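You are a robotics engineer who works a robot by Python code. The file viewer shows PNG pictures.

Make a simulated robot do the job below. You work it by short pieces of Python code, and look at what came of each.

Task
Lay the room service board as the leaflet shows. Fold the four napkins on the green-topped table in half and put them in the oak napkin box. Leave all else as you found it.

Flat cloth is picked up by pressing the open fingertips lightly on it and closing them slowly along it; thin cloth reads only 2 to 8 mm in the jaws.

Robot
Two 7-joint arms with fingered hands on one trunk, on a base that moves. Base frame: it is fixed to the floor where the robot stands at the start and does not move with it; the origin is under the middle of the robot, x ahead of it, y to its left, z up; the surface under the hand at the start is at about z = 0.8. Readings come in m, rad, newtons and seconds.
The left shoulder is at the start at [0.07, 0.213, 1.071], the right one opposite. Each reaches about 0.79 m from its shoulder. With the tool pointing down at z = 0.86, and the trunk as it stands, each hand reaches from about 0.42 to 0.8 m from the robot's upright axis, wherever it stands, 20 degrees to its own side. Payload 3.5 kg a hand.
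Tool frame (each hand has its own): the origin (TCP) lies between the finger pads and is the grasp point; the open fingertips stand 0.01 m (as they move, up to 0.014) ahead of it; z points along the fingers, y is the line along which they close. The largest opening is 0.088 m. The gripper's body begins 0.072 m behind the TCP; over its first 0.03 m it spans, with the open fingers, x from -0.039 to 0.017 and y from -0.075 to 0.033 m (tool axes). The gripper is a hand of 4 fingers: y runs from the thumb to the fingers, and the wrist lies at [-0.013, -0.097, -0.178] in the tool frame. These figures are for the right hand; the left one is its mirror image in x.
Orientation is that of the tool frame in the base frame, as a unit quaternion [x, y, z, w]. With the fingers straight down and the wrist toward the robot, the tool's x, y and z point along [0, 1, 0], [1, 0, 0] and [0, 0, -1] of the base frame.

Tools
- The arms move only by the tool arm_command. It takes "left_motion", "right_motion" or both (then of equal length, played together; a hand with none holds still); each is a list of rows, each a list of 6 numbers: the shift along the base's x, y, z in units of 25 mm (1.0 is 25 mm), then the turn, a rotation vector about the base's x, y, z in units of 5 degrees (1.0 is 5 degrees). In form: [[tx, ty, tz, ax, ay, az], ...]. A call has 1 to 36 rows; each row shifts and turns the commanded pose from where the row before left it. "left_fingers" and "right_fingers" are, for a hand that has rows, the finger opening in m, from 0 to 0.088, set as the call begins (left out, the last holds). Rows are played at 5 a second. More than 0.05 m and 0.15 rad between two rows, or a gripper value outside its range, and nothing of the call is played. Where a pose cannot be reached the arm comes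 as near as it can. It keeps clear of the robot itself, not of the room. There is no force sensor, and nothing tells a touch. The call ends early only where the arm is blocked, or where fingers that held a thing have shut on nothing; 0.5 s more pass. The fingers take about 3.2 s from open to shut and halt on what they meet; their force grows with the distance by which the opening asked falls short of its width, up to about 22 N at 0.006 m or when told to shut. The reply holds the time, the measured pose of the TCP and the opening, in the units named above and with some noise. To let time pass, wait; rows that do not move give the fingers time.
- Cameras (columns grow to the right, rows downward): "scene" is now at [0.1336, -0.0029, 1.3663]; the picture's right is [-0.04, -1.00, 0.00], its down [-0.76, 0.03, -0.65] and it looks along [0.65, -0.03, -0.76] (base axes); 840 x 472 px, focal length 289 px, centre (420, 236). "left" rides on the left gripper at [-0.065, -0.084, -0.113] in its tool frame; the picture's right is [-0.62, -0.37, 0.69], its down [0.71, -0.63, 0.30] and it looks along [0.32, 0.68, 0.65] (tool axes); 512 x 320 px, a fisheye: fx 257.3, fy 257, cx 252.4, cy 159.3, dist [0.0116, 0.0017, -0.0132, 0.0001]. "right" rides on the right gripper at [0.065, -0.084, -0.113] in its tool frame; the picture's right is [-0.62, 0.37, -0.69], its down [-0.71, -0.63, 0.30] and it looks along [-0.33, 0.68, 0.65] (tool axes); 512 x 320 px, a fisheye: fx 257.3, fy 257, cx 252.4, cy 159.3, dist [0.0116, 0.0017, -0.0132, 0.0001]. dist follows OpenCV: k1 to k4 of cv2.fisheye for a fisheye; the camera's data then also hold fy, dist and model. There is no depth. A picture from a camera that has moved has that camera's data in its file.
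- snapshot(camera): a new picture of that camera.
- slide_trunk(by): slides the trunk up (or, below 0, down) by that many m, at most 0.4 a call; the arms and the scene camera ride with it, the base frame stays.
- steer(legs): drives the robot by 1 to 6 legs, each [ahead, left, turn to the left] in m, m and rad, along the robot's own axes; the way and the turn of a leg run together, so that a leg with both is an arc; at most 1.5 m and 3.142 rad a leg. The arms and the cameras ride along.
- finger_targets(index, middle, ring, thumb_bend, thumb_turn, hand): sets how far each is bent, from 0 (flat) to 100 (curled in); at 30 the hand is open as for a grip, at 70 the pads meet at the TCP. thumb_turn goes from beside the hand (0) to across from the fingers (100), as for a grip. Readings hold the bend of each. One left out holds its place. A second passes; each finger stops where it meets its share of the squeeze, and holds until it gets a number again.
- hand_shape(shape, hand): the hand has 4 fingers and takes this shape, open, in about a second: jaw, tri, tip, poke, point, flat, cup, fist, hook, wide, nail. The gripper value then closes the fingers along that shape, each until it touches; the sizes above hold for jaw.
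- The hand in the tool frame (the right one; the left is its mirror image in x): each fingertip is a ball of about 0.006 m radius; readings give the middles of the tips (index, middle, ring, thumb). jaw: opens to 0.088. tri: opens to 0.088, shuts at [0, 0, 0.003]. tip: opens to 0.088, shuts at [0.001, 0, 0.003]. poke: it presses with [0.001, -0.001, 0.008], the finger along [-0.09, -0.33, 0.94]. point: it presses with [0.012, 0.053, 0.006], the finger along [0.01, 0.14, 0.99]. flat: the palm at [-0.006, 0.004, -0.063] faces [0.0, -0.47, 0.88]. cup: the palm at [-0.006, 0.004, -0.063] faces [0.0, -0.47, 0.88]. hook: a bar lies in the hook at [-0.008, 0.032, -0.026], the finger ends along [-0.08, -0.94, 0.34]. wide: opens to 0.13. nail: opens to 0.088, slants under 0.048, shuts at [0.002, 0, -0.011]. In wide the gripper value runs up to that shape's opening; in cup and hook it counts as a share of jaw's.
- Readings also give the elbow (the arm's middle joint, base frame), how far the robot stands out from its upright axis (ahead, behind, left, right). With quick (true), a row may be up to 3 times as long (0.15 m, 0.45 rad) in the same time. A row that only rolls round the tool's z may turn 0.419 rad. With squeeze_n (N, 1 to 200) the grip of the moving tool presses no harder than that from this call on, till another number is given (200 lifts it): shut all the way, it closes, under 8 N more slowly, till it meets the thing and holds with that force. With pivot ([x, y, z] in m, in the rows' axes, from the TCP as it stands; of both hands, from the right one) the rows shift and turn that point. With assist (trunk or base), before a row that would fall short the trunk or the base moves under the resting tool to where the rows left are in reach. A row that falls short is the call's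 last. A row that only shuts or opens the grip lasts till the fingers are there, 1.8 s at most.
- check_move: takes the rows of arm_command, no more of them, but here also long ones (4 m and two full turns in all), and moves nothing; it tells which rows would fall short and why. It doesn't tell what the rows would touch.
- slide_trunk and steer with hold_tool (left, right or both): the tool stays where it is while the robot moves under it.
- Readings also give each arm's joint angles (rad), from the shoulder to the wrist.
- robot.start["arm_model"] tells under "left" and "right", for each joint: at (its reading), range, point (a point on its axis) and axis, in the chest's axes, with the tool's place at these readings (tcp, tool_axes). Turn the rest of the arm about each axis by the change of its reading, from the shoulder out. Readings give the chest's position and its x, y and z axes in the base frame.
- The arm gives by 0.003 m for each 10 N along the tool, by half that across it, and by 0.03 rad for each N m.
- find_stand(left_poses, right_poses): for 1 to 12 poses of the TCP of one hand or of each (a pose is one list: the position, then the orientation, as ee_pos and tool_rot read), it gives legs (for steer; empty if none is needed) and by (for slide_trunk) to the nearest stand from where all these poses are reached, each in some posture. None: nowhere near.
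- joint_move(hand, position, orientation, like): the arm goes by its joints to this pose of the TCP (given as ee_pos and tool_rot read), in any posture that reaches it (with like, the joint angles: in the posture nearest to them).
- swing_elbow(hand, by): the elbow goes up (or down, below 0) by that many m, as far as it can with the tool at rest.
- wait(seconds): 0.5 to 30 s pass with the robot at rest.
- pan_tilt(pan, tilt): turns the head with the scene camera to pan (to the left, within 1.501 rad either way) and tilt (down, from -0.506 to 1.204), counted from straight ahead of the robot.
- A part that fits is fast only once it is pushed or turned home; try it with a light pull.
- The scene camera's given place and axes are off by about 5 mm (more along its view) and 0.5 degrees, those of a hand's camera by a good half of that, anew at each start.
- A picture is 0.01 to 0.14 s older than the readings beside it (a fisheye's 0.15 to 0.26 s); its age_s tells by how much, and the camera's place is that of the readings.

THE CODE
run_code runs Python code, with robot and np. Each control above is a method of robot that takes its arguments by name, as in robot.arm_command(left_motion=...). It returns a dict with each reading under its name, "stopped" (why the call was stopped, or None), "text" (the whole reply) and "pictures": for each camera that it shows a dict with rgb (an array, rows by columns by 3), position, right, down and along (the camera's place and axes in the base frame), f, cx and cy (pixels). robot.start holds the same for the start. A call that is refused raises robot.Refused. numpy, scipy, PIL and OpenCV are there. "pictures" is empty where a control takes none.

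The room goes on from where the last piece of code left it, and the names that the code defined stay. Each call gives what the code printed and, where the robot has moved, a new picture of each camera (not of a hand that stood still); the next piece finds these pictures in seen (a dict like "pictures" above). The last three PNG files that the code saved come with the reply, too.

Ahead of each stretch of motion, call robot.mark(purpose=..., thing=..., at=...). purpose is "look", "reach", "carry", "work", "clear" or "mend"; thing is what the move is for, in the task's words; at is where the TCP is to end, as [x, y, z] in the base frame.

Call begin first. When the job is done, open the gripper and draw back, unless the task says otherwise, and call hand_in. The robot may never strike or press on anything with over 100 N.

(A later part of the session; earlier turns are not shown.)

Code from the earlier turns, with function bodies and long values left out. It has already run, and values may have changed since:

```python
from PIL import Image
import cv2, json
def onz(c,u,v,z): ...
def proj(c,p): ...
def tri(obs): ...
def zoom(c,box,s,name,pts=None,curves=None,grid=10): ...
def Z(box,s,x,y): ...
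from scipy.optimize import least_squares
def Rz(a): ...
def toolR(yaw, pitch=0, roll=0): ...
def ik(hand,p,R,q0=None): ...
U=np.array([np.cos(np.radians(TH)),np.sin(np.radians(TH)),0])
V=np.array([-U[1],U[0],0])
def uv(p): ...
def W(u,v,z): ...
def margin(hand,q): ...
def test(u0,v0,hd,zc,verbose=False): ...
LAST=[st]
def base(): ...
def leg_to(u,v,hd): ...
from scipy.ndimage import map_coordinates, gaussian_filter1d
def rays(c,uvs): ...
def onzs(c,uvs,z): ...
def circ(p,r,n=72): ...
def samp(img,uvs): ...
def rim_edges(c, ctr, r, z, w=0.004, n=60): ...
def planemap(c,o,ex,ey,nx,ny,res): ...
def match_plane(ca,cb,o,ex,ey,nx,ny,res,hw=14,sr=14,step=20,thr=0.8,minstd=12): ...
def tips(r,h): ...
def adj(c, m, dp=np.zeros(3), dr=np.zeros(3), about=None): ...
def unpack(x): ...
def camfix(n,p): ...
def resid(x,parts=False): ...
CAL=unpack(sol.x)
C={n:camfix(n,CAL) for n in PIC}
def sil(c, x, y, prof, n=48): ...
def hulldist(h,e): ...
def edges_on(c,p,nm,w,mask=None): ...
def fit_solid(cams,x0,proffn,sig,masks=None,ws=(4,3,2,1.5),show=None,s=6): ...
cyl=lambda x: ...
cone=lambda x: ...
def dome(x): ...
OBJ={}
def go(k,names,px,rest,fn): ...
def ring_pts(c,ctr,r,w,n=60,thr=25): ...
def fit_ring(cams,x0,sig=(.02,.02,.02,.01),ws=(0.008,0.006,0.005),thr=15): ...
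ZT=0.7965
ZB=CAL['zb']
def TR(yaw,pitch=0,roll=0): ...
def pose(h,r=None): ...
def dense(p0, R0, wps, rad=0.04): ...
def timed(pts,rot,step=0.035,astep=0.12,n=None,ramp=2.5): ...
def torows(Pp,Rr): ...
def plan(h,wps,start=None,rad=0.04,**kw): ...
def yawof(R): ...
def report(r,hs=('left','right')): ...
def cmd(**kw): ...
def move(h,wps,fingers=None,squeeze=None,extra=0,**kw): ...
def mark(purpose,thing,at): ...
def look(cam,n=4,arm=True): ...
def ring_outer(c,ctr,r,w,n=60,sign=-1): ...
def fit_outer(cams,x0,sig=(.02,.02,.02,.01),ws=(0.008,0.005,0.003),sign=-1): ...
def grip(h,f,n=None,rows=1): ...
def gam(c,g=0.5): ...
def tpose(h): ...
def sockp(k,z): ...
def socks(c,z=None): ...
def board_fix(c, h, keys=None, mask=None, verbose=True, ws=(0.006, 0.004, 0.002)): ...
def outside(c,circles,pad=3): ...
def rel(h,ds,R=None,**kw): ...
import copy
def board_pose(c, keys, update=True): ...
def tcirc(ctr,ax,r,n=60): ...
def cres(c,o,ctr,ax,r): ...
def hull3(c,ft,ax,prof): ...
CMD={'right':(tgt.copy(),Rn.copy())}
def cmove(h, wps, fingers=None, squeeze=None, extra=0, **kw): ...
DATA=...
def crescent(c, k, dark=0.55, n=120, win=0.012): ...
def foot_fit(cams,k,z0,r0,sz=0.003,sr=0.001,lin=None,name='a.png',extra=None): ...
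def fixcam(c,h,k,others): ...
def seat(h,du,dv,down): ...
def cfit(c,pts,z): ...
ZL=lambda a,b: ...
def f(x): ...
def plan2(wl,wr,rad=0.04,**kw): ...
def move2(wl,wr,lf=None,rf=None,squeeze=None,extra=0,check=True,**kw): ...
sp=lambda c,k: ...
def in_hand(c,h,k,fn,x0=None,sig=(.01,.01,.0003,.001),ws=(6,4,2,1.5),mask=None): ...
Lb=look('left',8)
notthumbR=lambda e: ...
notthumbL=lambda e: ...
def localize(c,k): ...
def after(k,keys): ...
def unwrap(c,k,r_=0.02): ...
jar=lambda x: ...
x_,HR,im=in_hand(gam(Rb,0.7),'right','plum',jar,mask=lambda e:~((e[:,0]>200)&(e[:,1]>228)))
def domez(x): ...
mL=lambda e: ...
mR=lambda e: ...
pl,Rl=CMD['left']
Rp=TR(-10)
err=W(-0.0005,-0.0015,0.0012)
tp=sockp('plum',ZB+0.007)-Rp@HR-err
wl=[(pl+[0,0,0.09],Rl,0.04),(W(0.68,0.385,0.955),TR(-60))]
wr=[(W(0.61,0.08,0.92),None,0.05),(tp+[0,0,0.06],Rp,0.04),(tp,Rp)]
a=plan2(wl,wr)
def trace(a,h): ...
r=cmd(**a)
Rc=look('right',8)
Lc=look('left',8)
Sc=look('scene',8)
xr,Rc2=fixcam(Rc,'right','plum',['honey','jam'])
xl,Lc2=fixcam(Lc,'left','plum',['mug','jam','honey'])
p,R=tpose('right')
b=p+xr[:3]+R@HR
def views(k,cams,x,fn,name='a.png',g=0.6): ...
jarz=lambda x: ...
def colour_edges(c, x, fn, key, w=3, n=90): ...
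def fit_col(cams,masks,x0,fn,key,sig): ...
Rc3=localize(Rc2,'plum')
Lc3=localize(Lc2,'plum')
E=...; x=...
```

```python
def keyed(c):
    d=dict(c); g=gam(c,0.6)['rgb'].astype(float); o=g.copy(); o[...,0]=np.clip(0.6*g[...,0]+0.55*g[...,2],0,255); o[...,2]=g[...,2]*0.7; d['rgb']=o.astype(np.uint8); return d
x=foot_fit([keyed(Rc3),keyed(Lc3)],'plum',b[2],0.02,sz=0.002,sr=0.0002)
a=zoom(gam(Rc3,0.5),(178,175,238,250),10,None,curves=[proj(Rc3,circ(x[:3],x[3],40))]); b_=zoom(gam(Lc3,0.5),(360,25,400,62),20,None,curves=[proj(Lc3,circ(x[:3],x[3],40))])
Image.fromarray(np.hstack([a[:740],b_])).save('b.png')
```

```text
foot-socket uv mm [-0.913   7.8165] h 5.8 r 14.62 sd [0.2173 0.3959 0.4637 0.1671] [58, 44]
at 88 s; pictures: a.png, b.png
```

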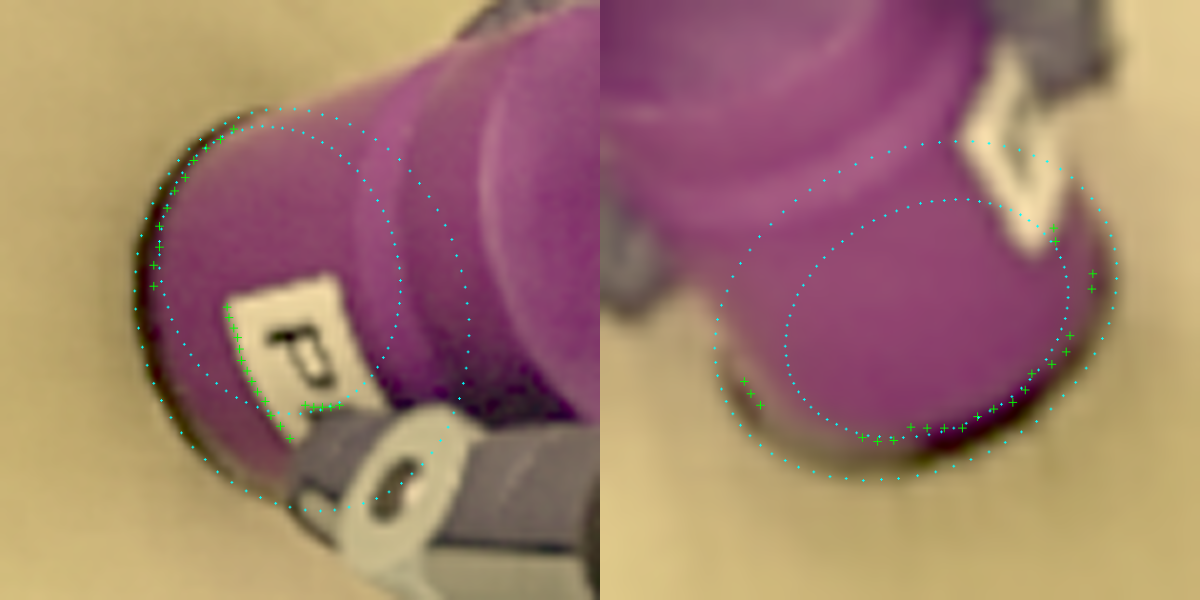

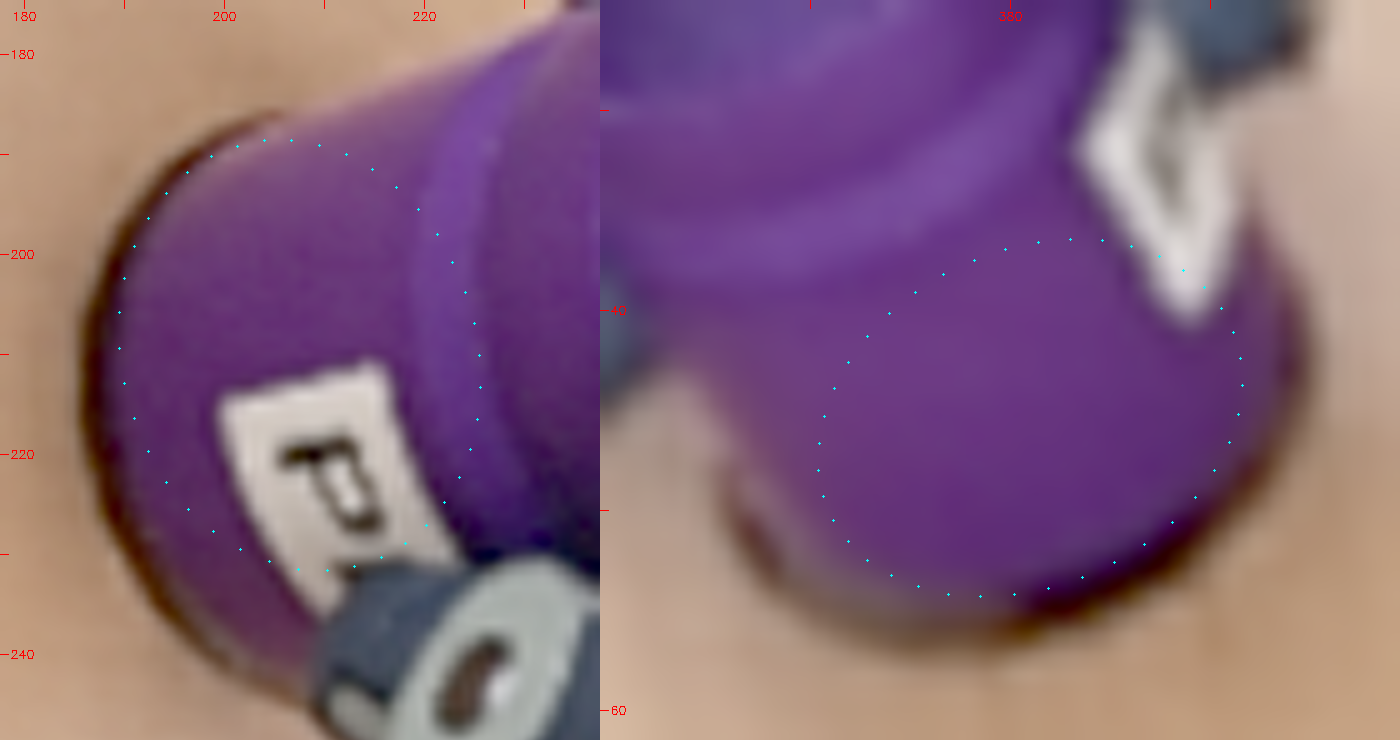

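```python
def manual(k,obs,b,r0=0.02,fn=jarz,h0=0.0455,sz=0.002,sr=0.0003):
    x0=np.r_[b[:2],r0,h0,b[2]]; sig=np.array([.005,.005,sr,.0005,sz])
    f=lambda y:np.concatenate([hulldist(sil(c,y[0],y[1],fn(y))[2],e)/0.5 for c,e in obs]+[(y-x0)/sig])
    so=least_squares(lambda d:f(x0+d*0.01-0.01),np.ones(5),diff_step=0.01,loss='soft_l1'); x=x0+so.x*0.01-0.01
    print(uv(x[:2]-sockp(k,0)[:2])*1000,'r',x[2],'h',(x[4]-ZB)*1000,'res',np.abs(so.fun).max()*0.5); return x
eR=[Z((178,175),10,*q) for q in [(290,118),(230,140),(180,172),(140,225),(115,285),(106,350),(108,420),(120,490),(145,560),(185,620),(240,665),(400,70),(500,25)]]
eL=[Z((360,25),20,a-600,b_) for a,b_ in [(755,480),(790,550),(860,595),(950,610),(1030,595),(1110,560),(1190,505),(1250,440),(1283,360),(1280,280),(1255,200)]]
x=manual('plum',[(Rc3,eR),(Lc3,eL)],b)
x1=manual('plum',[(Rc3,eR)],b,sz=0.0002)
x2=manual('plum',[(Rc2,eR),(Lc2,eL)],b)
views('plum',[Rc3,Lc3],x,jarz)
```

```text
[-1.8774  2.43  ] r 0.020080806505491856 h 5.5237659682148 res 1.1787328757388602
[-2.578   2.8586] r 0.020175857370016953 h 6.723596574384816 res 0.5546908522610904
[-1.4966  2.0457] r 0.020070738351550238 h 5.455161162000954 res 1.0673485889092615
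(151, 155, 271, 275) 5
(349, 14, 409, 74) 10
at 88 s; pictures: a.png
```

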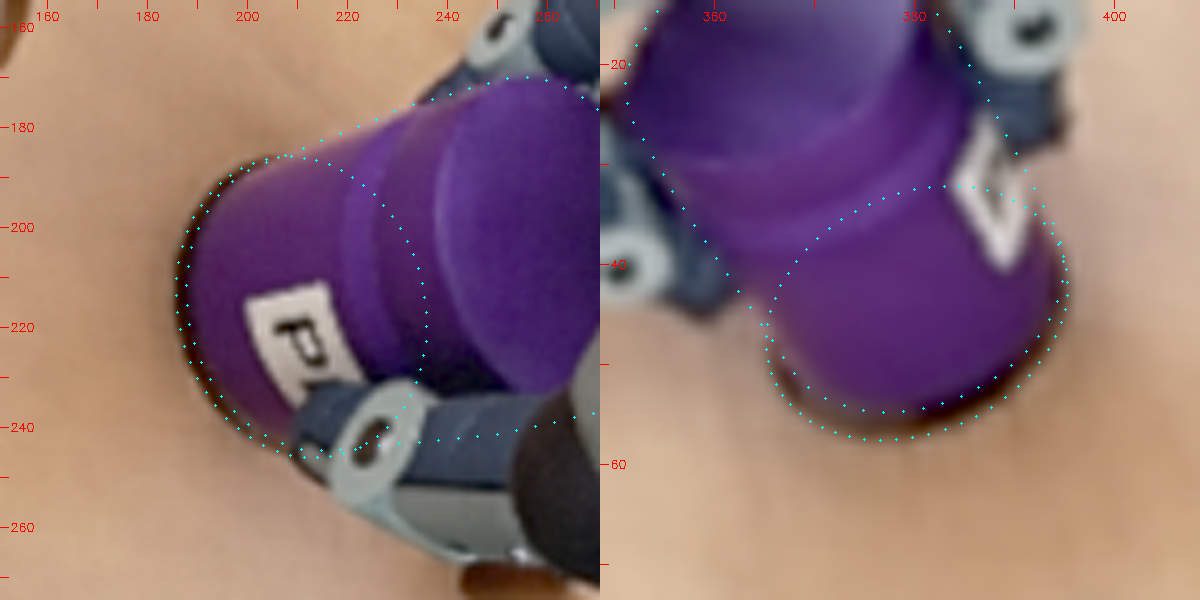

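```python
def seat(h,du,dv,down):
    p0,R0_=CMD[h]; d=W(du,dv,0)
    z=[0.07,0.17,0.33,0.58,0.84,1]; lat=[0.7,1,1,1,1,1]
    Pp=np.array([np.zeros(3)]+[d*a+[0,0,-down*b] for a,b in zip(lat,z)])
    r=cmd(**{h+'_motion':np.hstack([np.diff(Pp,axis=0)/0.025,np.zeros((6,3))]).tolist()})
    CMD[h]=(p0+Pp[-1],R0_); q=tpose(h)[0]-CMD[h][0]; print('lag uvz mm',np.r_[uv(q),q[2]]*1000); return r
r=seat('right',0.00145,-0.00195,0.0127)
after('plum',['mug','jam'])
```

```text
t 90.0 stopped None
right uvz [0.5908 0.1767 0.8338] yaw -10.0 tilt 0.4 gap 0.0293 q [2.372, -0.101, 0.456, 2.37, 0.625, 0.504, 0.663]
lag uvz mm [-0.779  -1.383  -0.6018]
board turn deg -2.38 res mm 0.08910057909304603
{'cream': [7.6, -4.1], 'plum': [-2.8, 0.6]}
at 90 s; pictures: scene, right, a.png
```

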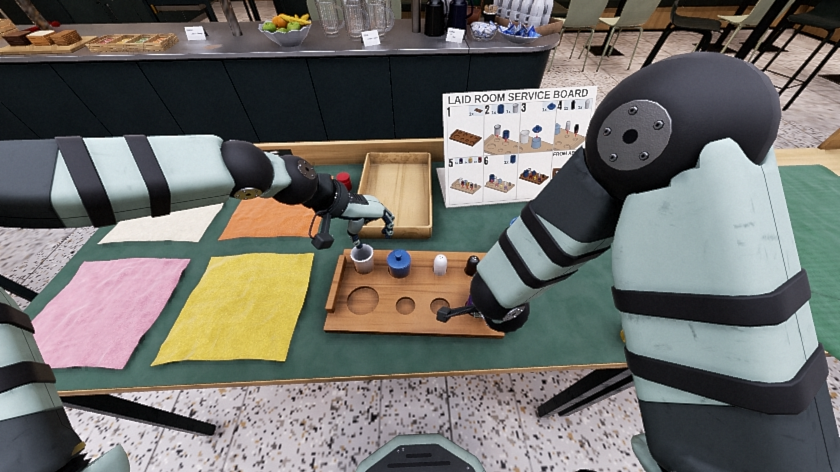

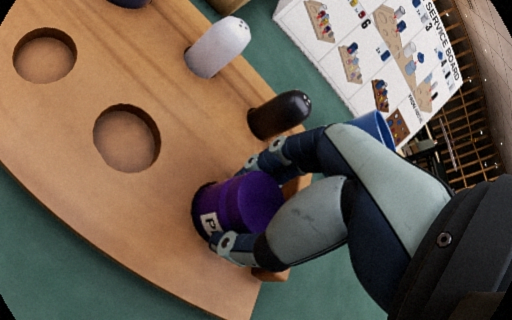

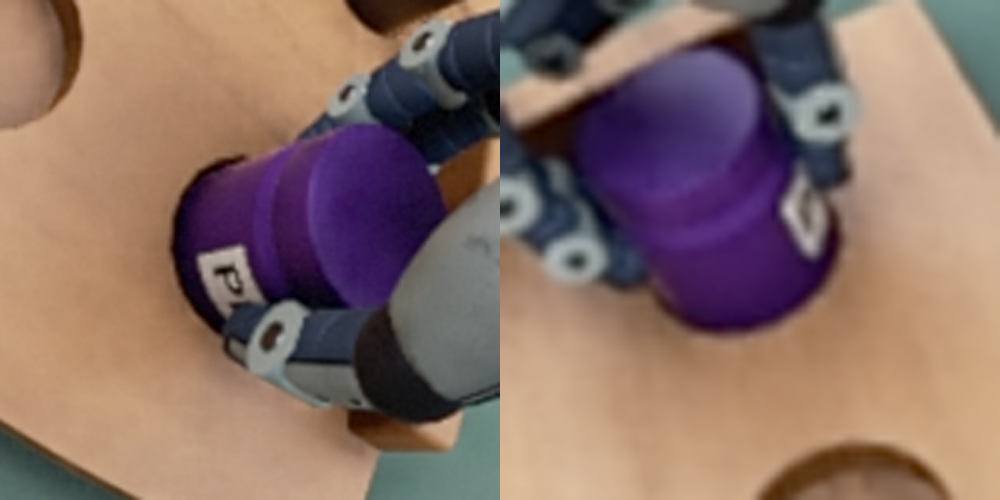

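```python
pr,Rr_=CMD['right']
mark('clear','plum jar',pr+[0,0,0.06])
r=grip('right',0.056)
g=np.r_[OBJ['honey'][:2],0.8245]-TR(15)@[-0.001,0.002,0]-W(0,-0.003,0.001)
mark('reach','honey jar',g)
wps=[(pr+[0,0,0.075],Rr_,0.03),(W(0.56,0.03,0.92),None,0.08),(g+[0,0,0.08],TR(15),0.045),(g,TR(15))]
ck=robot.check_move(right_motion=plan('right',wps))['text']; print(ck)
if ck.startswith('every'):
    r=cmove('right',wps,fingers=0.064)
    Ra=look('right',6);Sa=look('scene',8); board_pose(Sa,['mug','jam','honey'])
    OBJ['honey'][2:]=[0.02,0.0455]
    x_,t_,im=in_hand(Ra,'right','honey',jar,mask=lambda e:~((e[:,0]>205)&(e[:,1]>245)))
    Image.fromarray(np.hstack([zoom(Ra,(160,130,310,290),5,None),cv2.resize(im,(800,800))])).save('a.png')
```

```text
t 91.5 stopped None
right uvz [0.5907 0.1769 0.8344] yaw -10.0 tilt 0.3 gap 0.0566 q [2.374, -0.101, 0.456, 2.37, 0.625, 0.503, 0.663]
[[0.0079, 0.0329, 0.0035], [-0.0082, 0.0342, 0.003], [-0.0202, -0.0072, -0.0471], [0.0008, -0.0353, 0.0032]] [45.0, 45.0, 96.0, 44.0, 100.0]
right hand would fall short: row 5, 6, 7 (row 5: joint 4 at its end (1 is at the shoulder); short by 0.011 m and 0.017 rad; another posture of the arm reaches the last pose; with assist the robot looks for a place from which the rows are in reach)
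right fingertips at the last pose, as now bent (base frame): [[0.469, -0.311, 0.817], [0.468, -0.327, 0.818], [0.427, -0.336, 0.868], [0.401, -0.312, 0.818]]
at 92 s; pictures: scene, right
```

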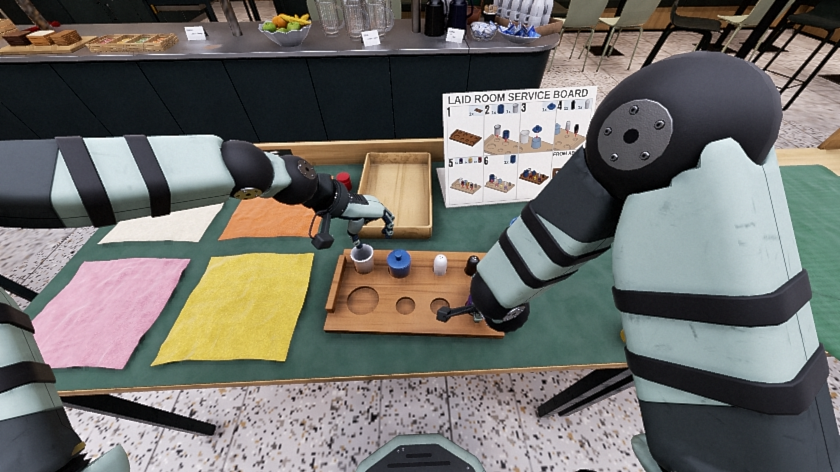

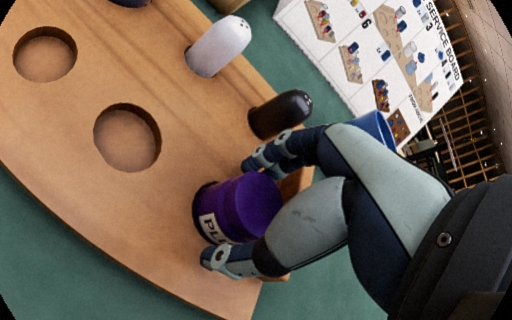

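```python
wps=[(pr+[0,0,0.065],Rr_,0.03),(W(0.615,0.03,0.905),TR(12),0.08),(g+[0,0,0.07],TR(15),0.04),(g,TR(15))]
ck=robot.check_move(right_motion=plan('right',wps))['text']; print(ck)
if ck.startswith('every'):
    r=cmove('right',wps,fingers=0.064)
    Ra=look('right',6);Sa=look('scene',8); board_pose(Sa,['mug','jam','honey'])
    OBJ['honey'][2:]=[0.02,0.0455]
    x_,t_,im=in_hand(Ra,'right','honey',jar,mask=lambda e:~((e[:,0]>205)&(e[:,1]>245)))
    Image.fromarray(np.hstack([zoom(Ra,(160,130,310,290),5,None),cv2.resize(im,(800,800))])).save('a.png')
```

```text
every row is in reach
right fingertips at the last pose, as now bent (base frame): [[0.469, -0.311, 0.817], [0.468, -0.327, 0.818], [0.427, -0.336, 0.868], [0.4, -0.312, 0.818]]
t 95.6 stopped None
right uvz [ 0.5182 -0.1363  0.8237] yaw 14.9 tilt 0.3 gap 0.0648 q [2.637, 0.73, -0.934, 2.091, -0.667, -0.026, -1.292]
board turn deg -2.18 res mm 0.07252174754512203
{'cream': [7.4, -3.6], 'plum': [-2.0, 0.7]}
honey foot in tool [-0.0007  0.0046  0.0272] r,h [0.0205 0.0461]
at 96 s; pictures: scene, right, a.png
```

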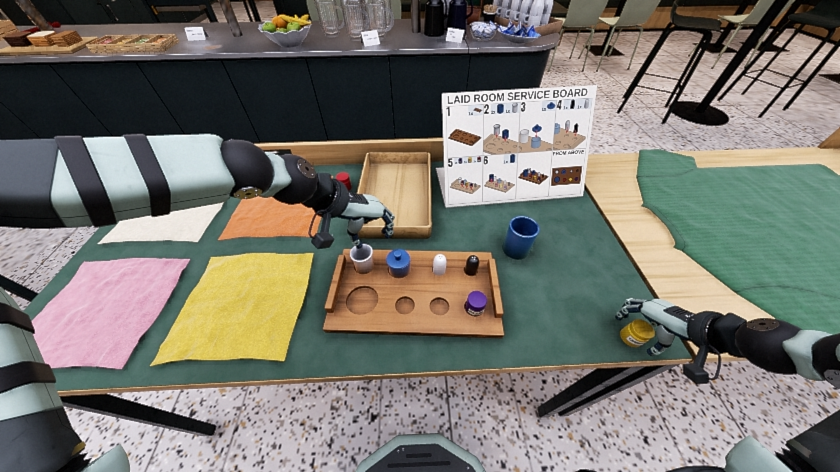

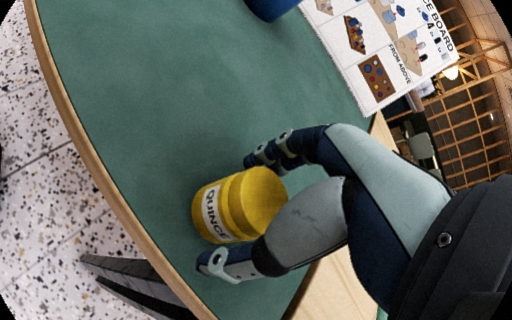

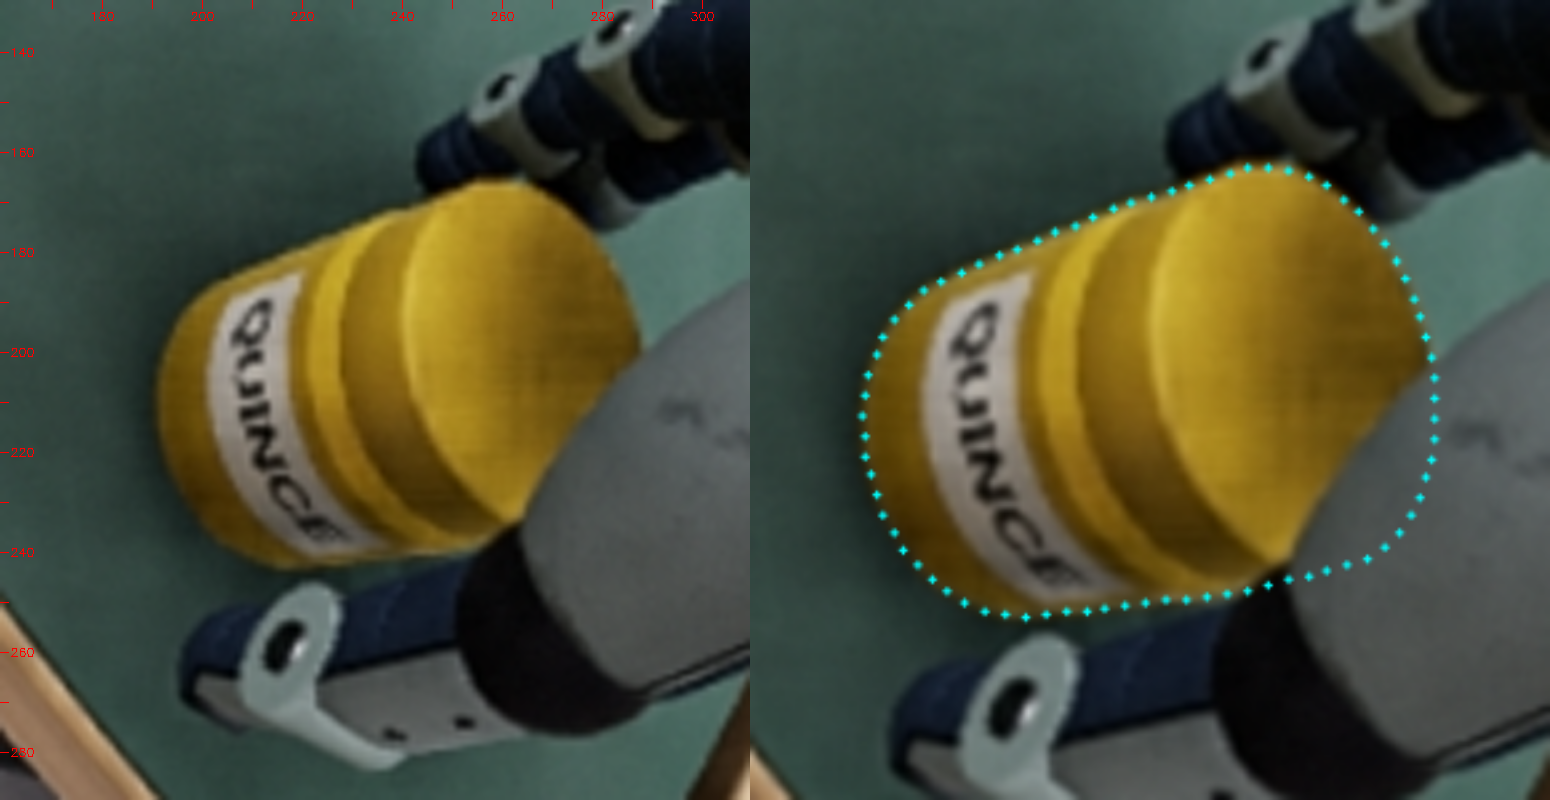

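```python
r=grip('right',0.0,12)
Rb=look('right',6)
x_,HR,im=in_hand(Rb,'right','honey',jar,mask=lambda e:~((e[:,0]>200)&(e[:,1]>228)))
HR=HR+[0.0008,-0.0015,-0.0005]
Rp=TR(28); err=W(-0.0006,-0.0003,0.0014); tp=sockp('honey',ZB+0.007)-Rp@HR-err
pr,Rr_=CMD['right']
wps=[(pr+[0,0,0.065],None,0.035),(W(0.615,0.03,0.91),TR(25),0.08),(tp+[0,0,0.062],Rp,0.035),(tp,Rp)]
ck=robot.check_move(right_motion=plan('right',wps))['text']; print(ck)
assert ck.startswith('every')
mark('carry','quince jar',tp+[0,0,-0.015])
r=cmove('right',wps)
Rc=look('right',8);Lc=look('left',8);Sc=look('scene',8)
xr,Rc2=fixcam(Rc,'right','honey',['mug','jam']); xl,Lc2=fixcam(Lc,'left','honey',['mug','jam'])
p,R=tpose('right'); b=p+xr[:3]+R@HR; print('predicted',uv(b-sockp('honey',0))*1000,(b[2]-ZB)*1000)
def crescent(c,k,dark=0.55,n=120,win=0.012,near=0.007):
    s=CAL['sock'][k]; g=c['rgb'][...,0].astype(float); a=np.linspace(0,2*np.pi,n,endpoint=False); rs=np.linspace(s[2]-win,s[2]+0.005,121)
    Pw=np.stack([s[0]+np.outer(np.cos(a),rs),s[1]+np.outer(np.sin(a),rs),np.full((n,121),ZB)],-1)
    q=proj(c,Pw.reshape(-1,3)).reshape(n,121,2); v=samp(g,q); col=samp(c['rgb'],q[:,-1]); I=[];O=[]
    toward=c['position'][:2]-s[:2]; toward/=np.linalg.norm(toward)
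    for i in range(n):
        if np.cos(a[i])*toward[0]+np.sin(a[i])*toward[1]<-0.1: continue
        if not(col[i,0]>col[i,2]*1.25 and col[i,0]>70): continue
        d=gaussian_filter1d(v[i],2,order=1); m=rs>s[2]-0.003; jo=np.argmax(np.where(m,d,-9))
        if jo<12 or jo>115: continue
        w=int(np.argmin(v[i,max(jo-25,0):jo]))+max(jo-25,0)
        if v[i,w]>dark*v[i,-1]: continue
        O.append(q[i,jo])
        # first clear fall in brightness, walking inward from the gap
        cand=[j for j in range(w,2,-1) if d[j]<-0.8 and d[j]<=d[j-1] and d[j]<=d[j+1]]
        if cand and np.linalg.norm(q[i,cand[0]]-q[i,jo])>1.3: I.append(q[i,cand[0]])
    return np.array(I),np.array(O)
Rc3=localize(Rc2,'honey');Lc3=localize(Lc2,'honey')
x=foot_fit([Rc3,Lc3],'honey',b[2],0.02,sr=0.0004)
```

```text
t 97.9 stopped None
right uvz [ 0.5181 -0.1363  0.8235] yaw 14.9 tilt 0.3 gap 0.0308 q [2.637, 0.73, -0.932, 2.091, -0.667, -0.026, -1.293]
[[0.0071, 0.0196, 0.0026], [-0.0077, 0.0193, 0.0034], [-0.0209, -0.0064, -0.0497], [0.0001, -0.0247, 0.0018]] [57.0, 58.0, 98.0, 55.0, 100.0]
honey foot in tool [-0.001   0.0031  0.027 ] r,h [0.02   0.0462]
every row is in reach
right fingertips at the last pose, as now bent (base frame): [[0.666, 0.027, 0.841], [0.667, 0.012, 0.841], [0.644, -0.004, 0.894], [0.623, 0.015, 0.842]]
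t 102.3 stopped None
right uvz [0.5973 0.2511 0.8462] yaw 28.0 tilt 0.3 gap 0.0291 q [2.466, -0.171, 0.253, 2.292, -0.099, 0.475, -0.213]
hand error uvz mm [-1.1455 -0.6979  0.3048] rot deg [-0.1189 -0.0618  0.0257] sd [0.4355 0.2849 0.725 ] {'mug': 52, 'jam': 72, 'honey': 33} med res 0.26574452822895944
hand error uvz mm [-1.27    1.0486  0.2864] rot deg [ 0.1116 -0.0288 -0.0057] sd [0.8225 0.9189 0.6915] {'mug': 72, 'jam': 72, 'honey': 36} med res 0.11401711211991752
predicted [-0.5739 -1.5067] 5.979342457304582
 local [0.1093 0.051 ] 0.06 57
 local [ 0.1165 -0.0209] 0.02 59
foot-socket uv mm [-0.4734 -1.6254] h 6.9 r 19.83 sd [0.1142 0.1535 0.3162 0.1801] [57, 59]
at 102 s; pictures: scene, right, a.png
```

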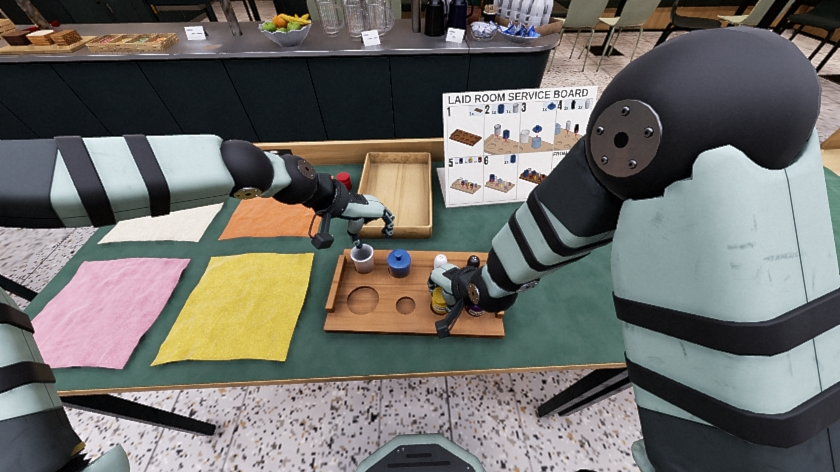

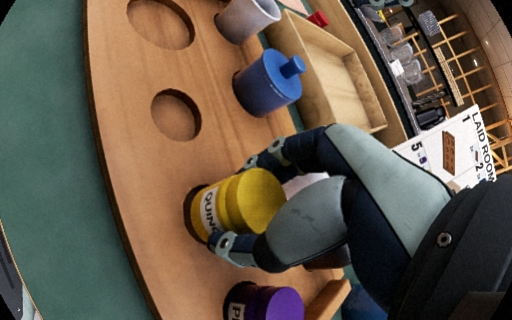

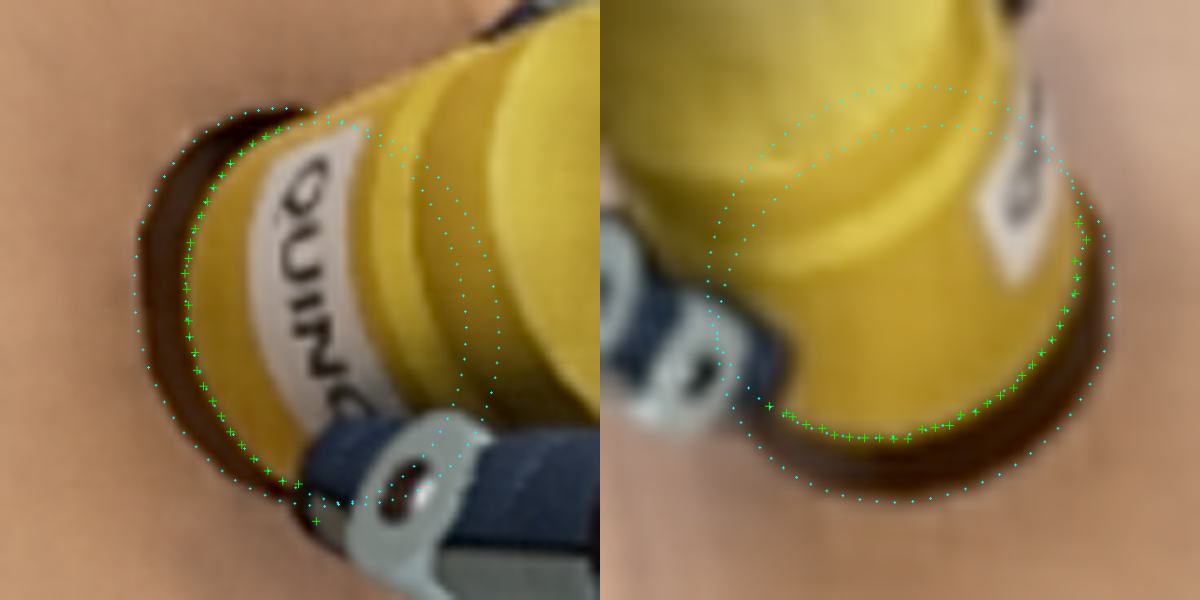

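```python
DATA['right'].append((r['right_joint angles'],xr[:3],base()[2]))
r=seat('right',0.0005,0.0016,0.0143)
SK_=copy.deepcopy(CAL['sock'])
after('honey',['mug','jam']); CAL['sock']=SK_
```

```text
t 103.8 stopped None
right uvz [0.5978 0.2526 0.8312] yaw 28.0 tilt 0.3 gap 0.0287 q [2.41, -0.183, 0.248, 2.271, -0.096, 0.513, -0.216]
lag uvz mm [ 0.0607 -1.1496 -0.6189]
board turn deg -2.30 res mm 0.010194081455514037
{'cream': [7.4, -4.1], 'plum': [-2.6, 0.5]}
at 104 s; pictures: scene, right, a.png
```

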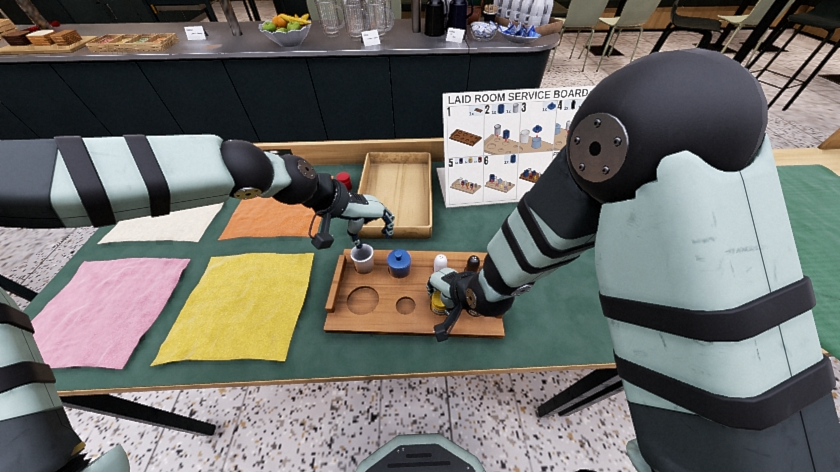

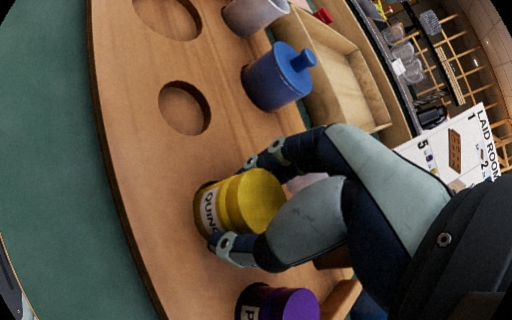

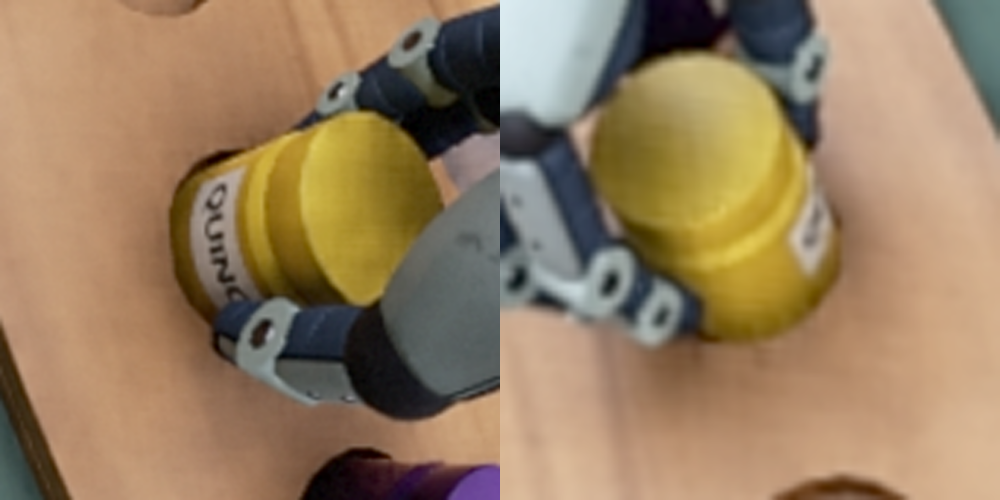

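```python
zoom(C['S1'],(335,140,450,245),9,'a.png'); zoom(C['S0'],(355,95,470,185),9,'b.png'); zoom(Lb,(180,0,512,200),4,'c.png')
```

```text
at 104 s; pictures: a.png, b.png, c.png
```

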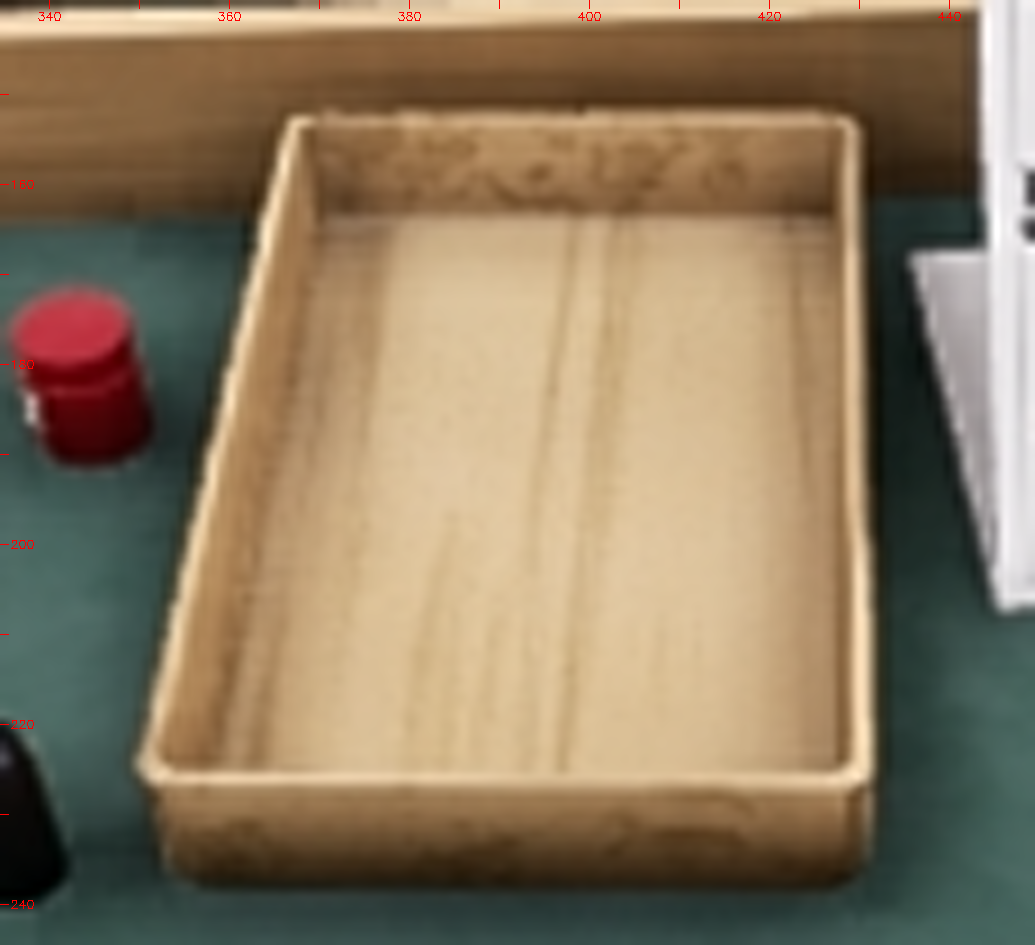

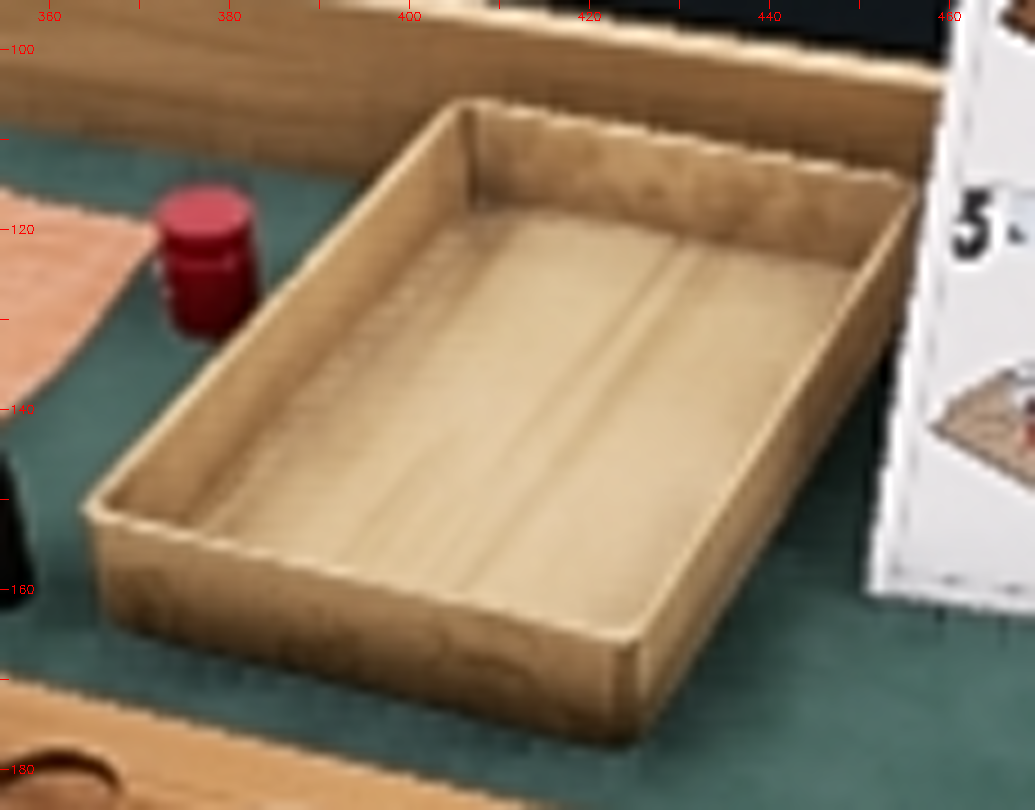

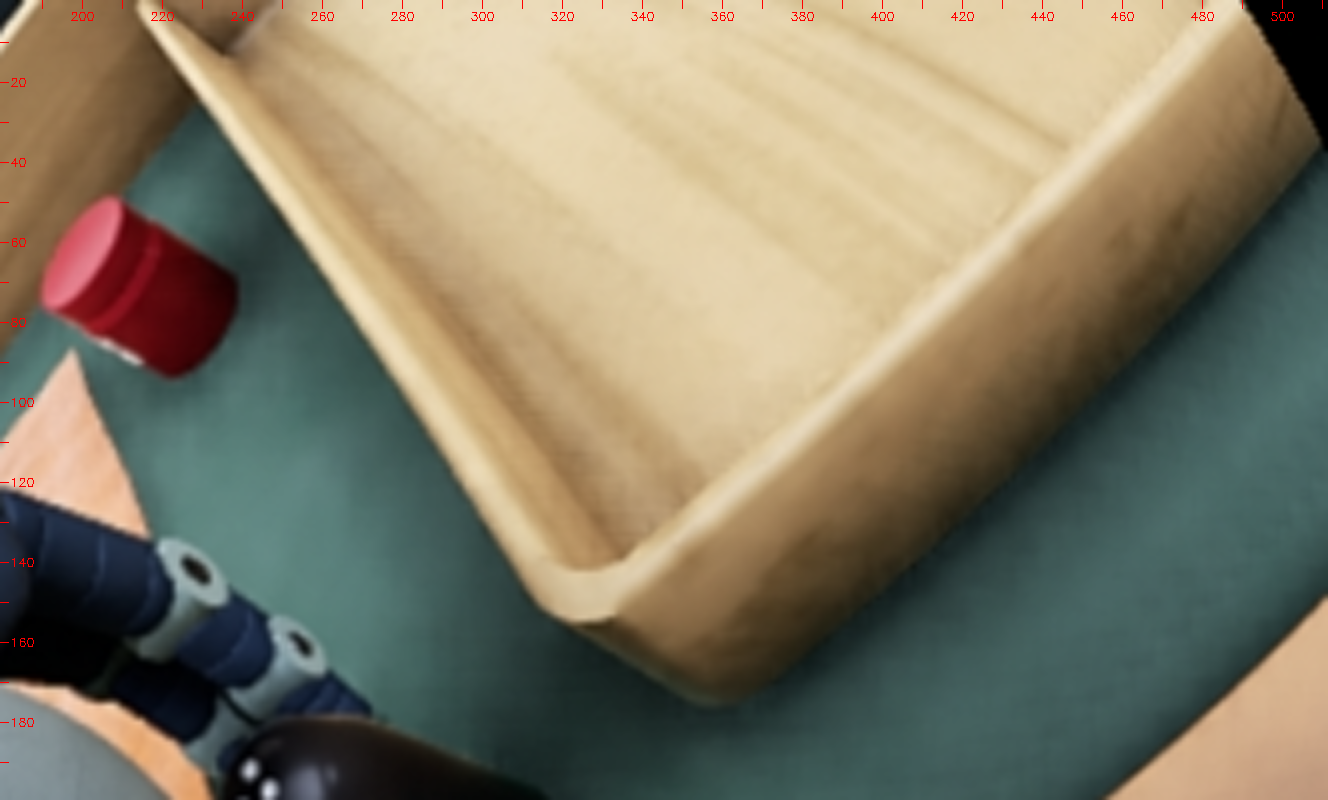

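```python
b1=(335,140);b0=(355,95)
BOX={}
for n,(a,b_) in dict(nl=((143,777),(88,512)),nr=((867,782),(628,638)),fr=((853,120),(915,183)),fl=((297,120),(458,103)),floor_fl=((322,214),(478,210))).items():
    p_,e=tri([(C['S1'],*Z(b1,9,*a)),(C['S0'],*Z(b0,9,*b_))]); BOX[n]=p_; print(n,uv(p_),p_[2],e[0])
print('back rail foot',uv(onz(C['S1'],340,164,ZT)),uv(onz(C['S1'],200,169.5,ZT)))
def orthoT(c,z,ur,vr,res=0.001,name=None,marks=()):
    nx=int((vr[1]-vr[0])/res);ny=int((ur[1]-ur[0])/res)
    im,_=planemap(c,W(ur[1],vr[1],z),-V,-U,nx,ny,res); o=im.copy()
    for u_ in np.arange(np.ceil(ur[0]*20)/20,ur[1],0.05):
        k=int(round((ur[1]-u_)/res)); cv2.line(o,(0,k),(10,k),(255,0,0),1); cv2.putText(o,'%.2f'%u_,(12,k+4),0,0.4,(255,0,0),1)
    for v_ in np.arange(np.ceil(vr[0]*20)/20,vr[1],0.05):
        k=int(round((vr[1]-v_)/res)); cv2.line(o,(k,0),(k,10),(255,0,0),1); cv2.putText(o,'%.2f'%v_,(k-14,22),0,0.4,(255,0,0),1)
    for u_,v_ in marks: cv2.drawMarker(o,(int(round((vr[1]-v_)/res)),int(round((ur[1]-u_)/res))),(0,0,255),cv2.MARKER_CROSS,9,1)
    if name: Image.fromarray(o).save(name)
    return im,o
orthoT(C['S0'],0.801,(0.44,1.22),(0.2,1.25),0.0009,'a.png')
for u0,v0 in [(0.28,0.32),(0.30,0.32),(0.32,0.32)]:
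    o=[]
    for yaw in [-50,-30,0,20]:
        for pit in [0,10,20]:
            q,e,er=ik('left',np.array([1.0236-u0,0.5136-v0,0.825-1.10]),toolR(yaw,pit))
            if e<0.002 and er<0.02: o.append((yaw,pit,round(float(q[3]),2)))
    print(u0,o)
    for k,h,yy in [('jam','left',[45,30,0,-30]),('mug','right',[0,30,50]),('mug','left',[30,0,-30])]:
        s=uv(CAL['sock'][k]); o=[]
        for yaw in yy:
            q,e,er=ik(h,np.array([s[0]-u0,s[1]-v0,0.86-1.10]),toolR(yaw))
            if e<0.002 and er<0.02: o.append((yaw,round(float(margin(h,q)),2)))
        print('   ',k,h,o)
```

```text
nl [0.8168 0.4649] 0.842375526131903 0.0006754230718066718
nr [0.7991 0.2596] 0.8497760547315172 0.0001941739205225078
fr [1.1189 0.2447] 0.8528445240960281 0.00017314603634787493
fl [1.1338 0.446 ] 0.848271725065019 0.0001283234225543752
floor_fl [1.1546 0.4462] 0.7919381914862804 0.0007563982122737329
back rail foot [1.1496 0.5487] [1.1372 1.0156]
0.28 [(-30, 10, 0.43), (-30, 20, 0.7), (0, 0, 0.38), (0, 10, 0.75), (0, 20, 1.0), (20, 0, 0.28), (20, 10, 0.58), (20, 20, 0.83)]
    jam left [(45, 0.03), (30, 0.03), (0, 0.09)]
    mug right [(30, 0.03), (50, 0.18)]
    mug left [(30, 0.03)]
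0.3 [(-50, 20, 0.2), (-30, 0, 0.41), (-30, 10, 0.76), (-30, 20, 0.91), (0, 0, 0.63), (0, 10, 0.96), (0, 20, 1.15), (20, 0, 0.48), (20, 10, 0.83), (20, 20, 1.01)]
    jam left [(30, 0.03), (0, 0.04)]
    mug right [(30, 0.03), (50, 0.15)]
    mug left []
0.32 [(-50, 0, 0.2), (-50, 10, 0.54), (-50, 20, 0.65), (-30, 0, 0.74), (-30, 10, 0.96), (-30, 20, 1.08), (0, 0, 0.89), (0, 10, 1.12), (0, 20, 1.28), (20, 0, 0.79), (20, 10, 1.01), (20, 20, 1.15)]
    jam left []
    mug right [(30, 0.03), (50, 0.12)]
    mug left []
at 104 s; pictures: a.png
```

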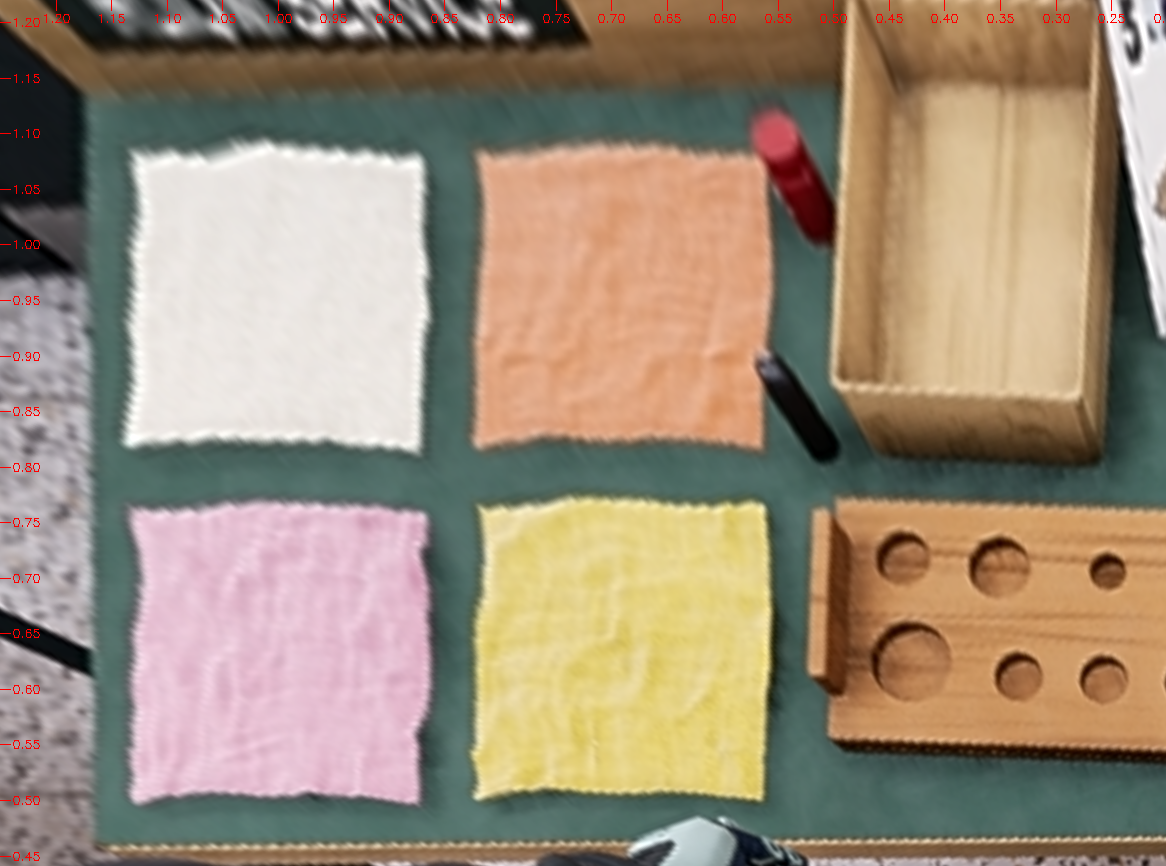

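```python
pr,Rr_=CMD['right'];pl,Rl=CMD['left']
mark('clear','quince jar',pr+[0,0,0.07])
r=grip('right',0.056)
mark('reach','red jar',np.r_[OBJ['jam'][:2],0.8245])
wl=[(W(0.85,0.505,0.925),TR(-50))]
wr=[(pr+[0,0,0.07],Rr_,0.03),(W(0.625,0.045,0.925),TR(30))]
r=move2(wl,wr,lf=0.06,rf=0.088)
r=robot.pan_tilt(pan=0.0,tilt=1.05); LAST[0]=r
Sa=look('scene',6); zoom(Sa,(220,272,620,472),3,'a.png')
```

```text
t 105.2 stopped None
right uvz [0.5977 0.2523 0.8316] yaw 28.0 tilt 0.3 gap 0.0585 q [2.41, -0.183, 0.246, 2.272, -0.096, 0.511, -0.216]
[[0.0074, 0.0339, 0.0039], [-0.0075, 0.0342, 0.004], [-0.0212, -0.006, -0.0478], [-0.0002, -0.0344, 0.0033]] [44.0, 45.0, 96.0, 44.0, 99.0]
t 108.2 stopped None
left uvz [0.8495 0.504  0.924 ] yaw -50.3 tilt 0.2 gap 0.0614 q [1.967, 0.394, 0.644, 0.935, 0.243, -0.756, -1.285]
right uvz [0.6243 0.0441 0.9242] yaw 30.0 tilt 0.5 gap 0.0804 q [2.756, 0.386, -0.3, 2.194, -0.302, -0.077, -0.918]
at 110 s; pictures: scene, right, left, a.png
```

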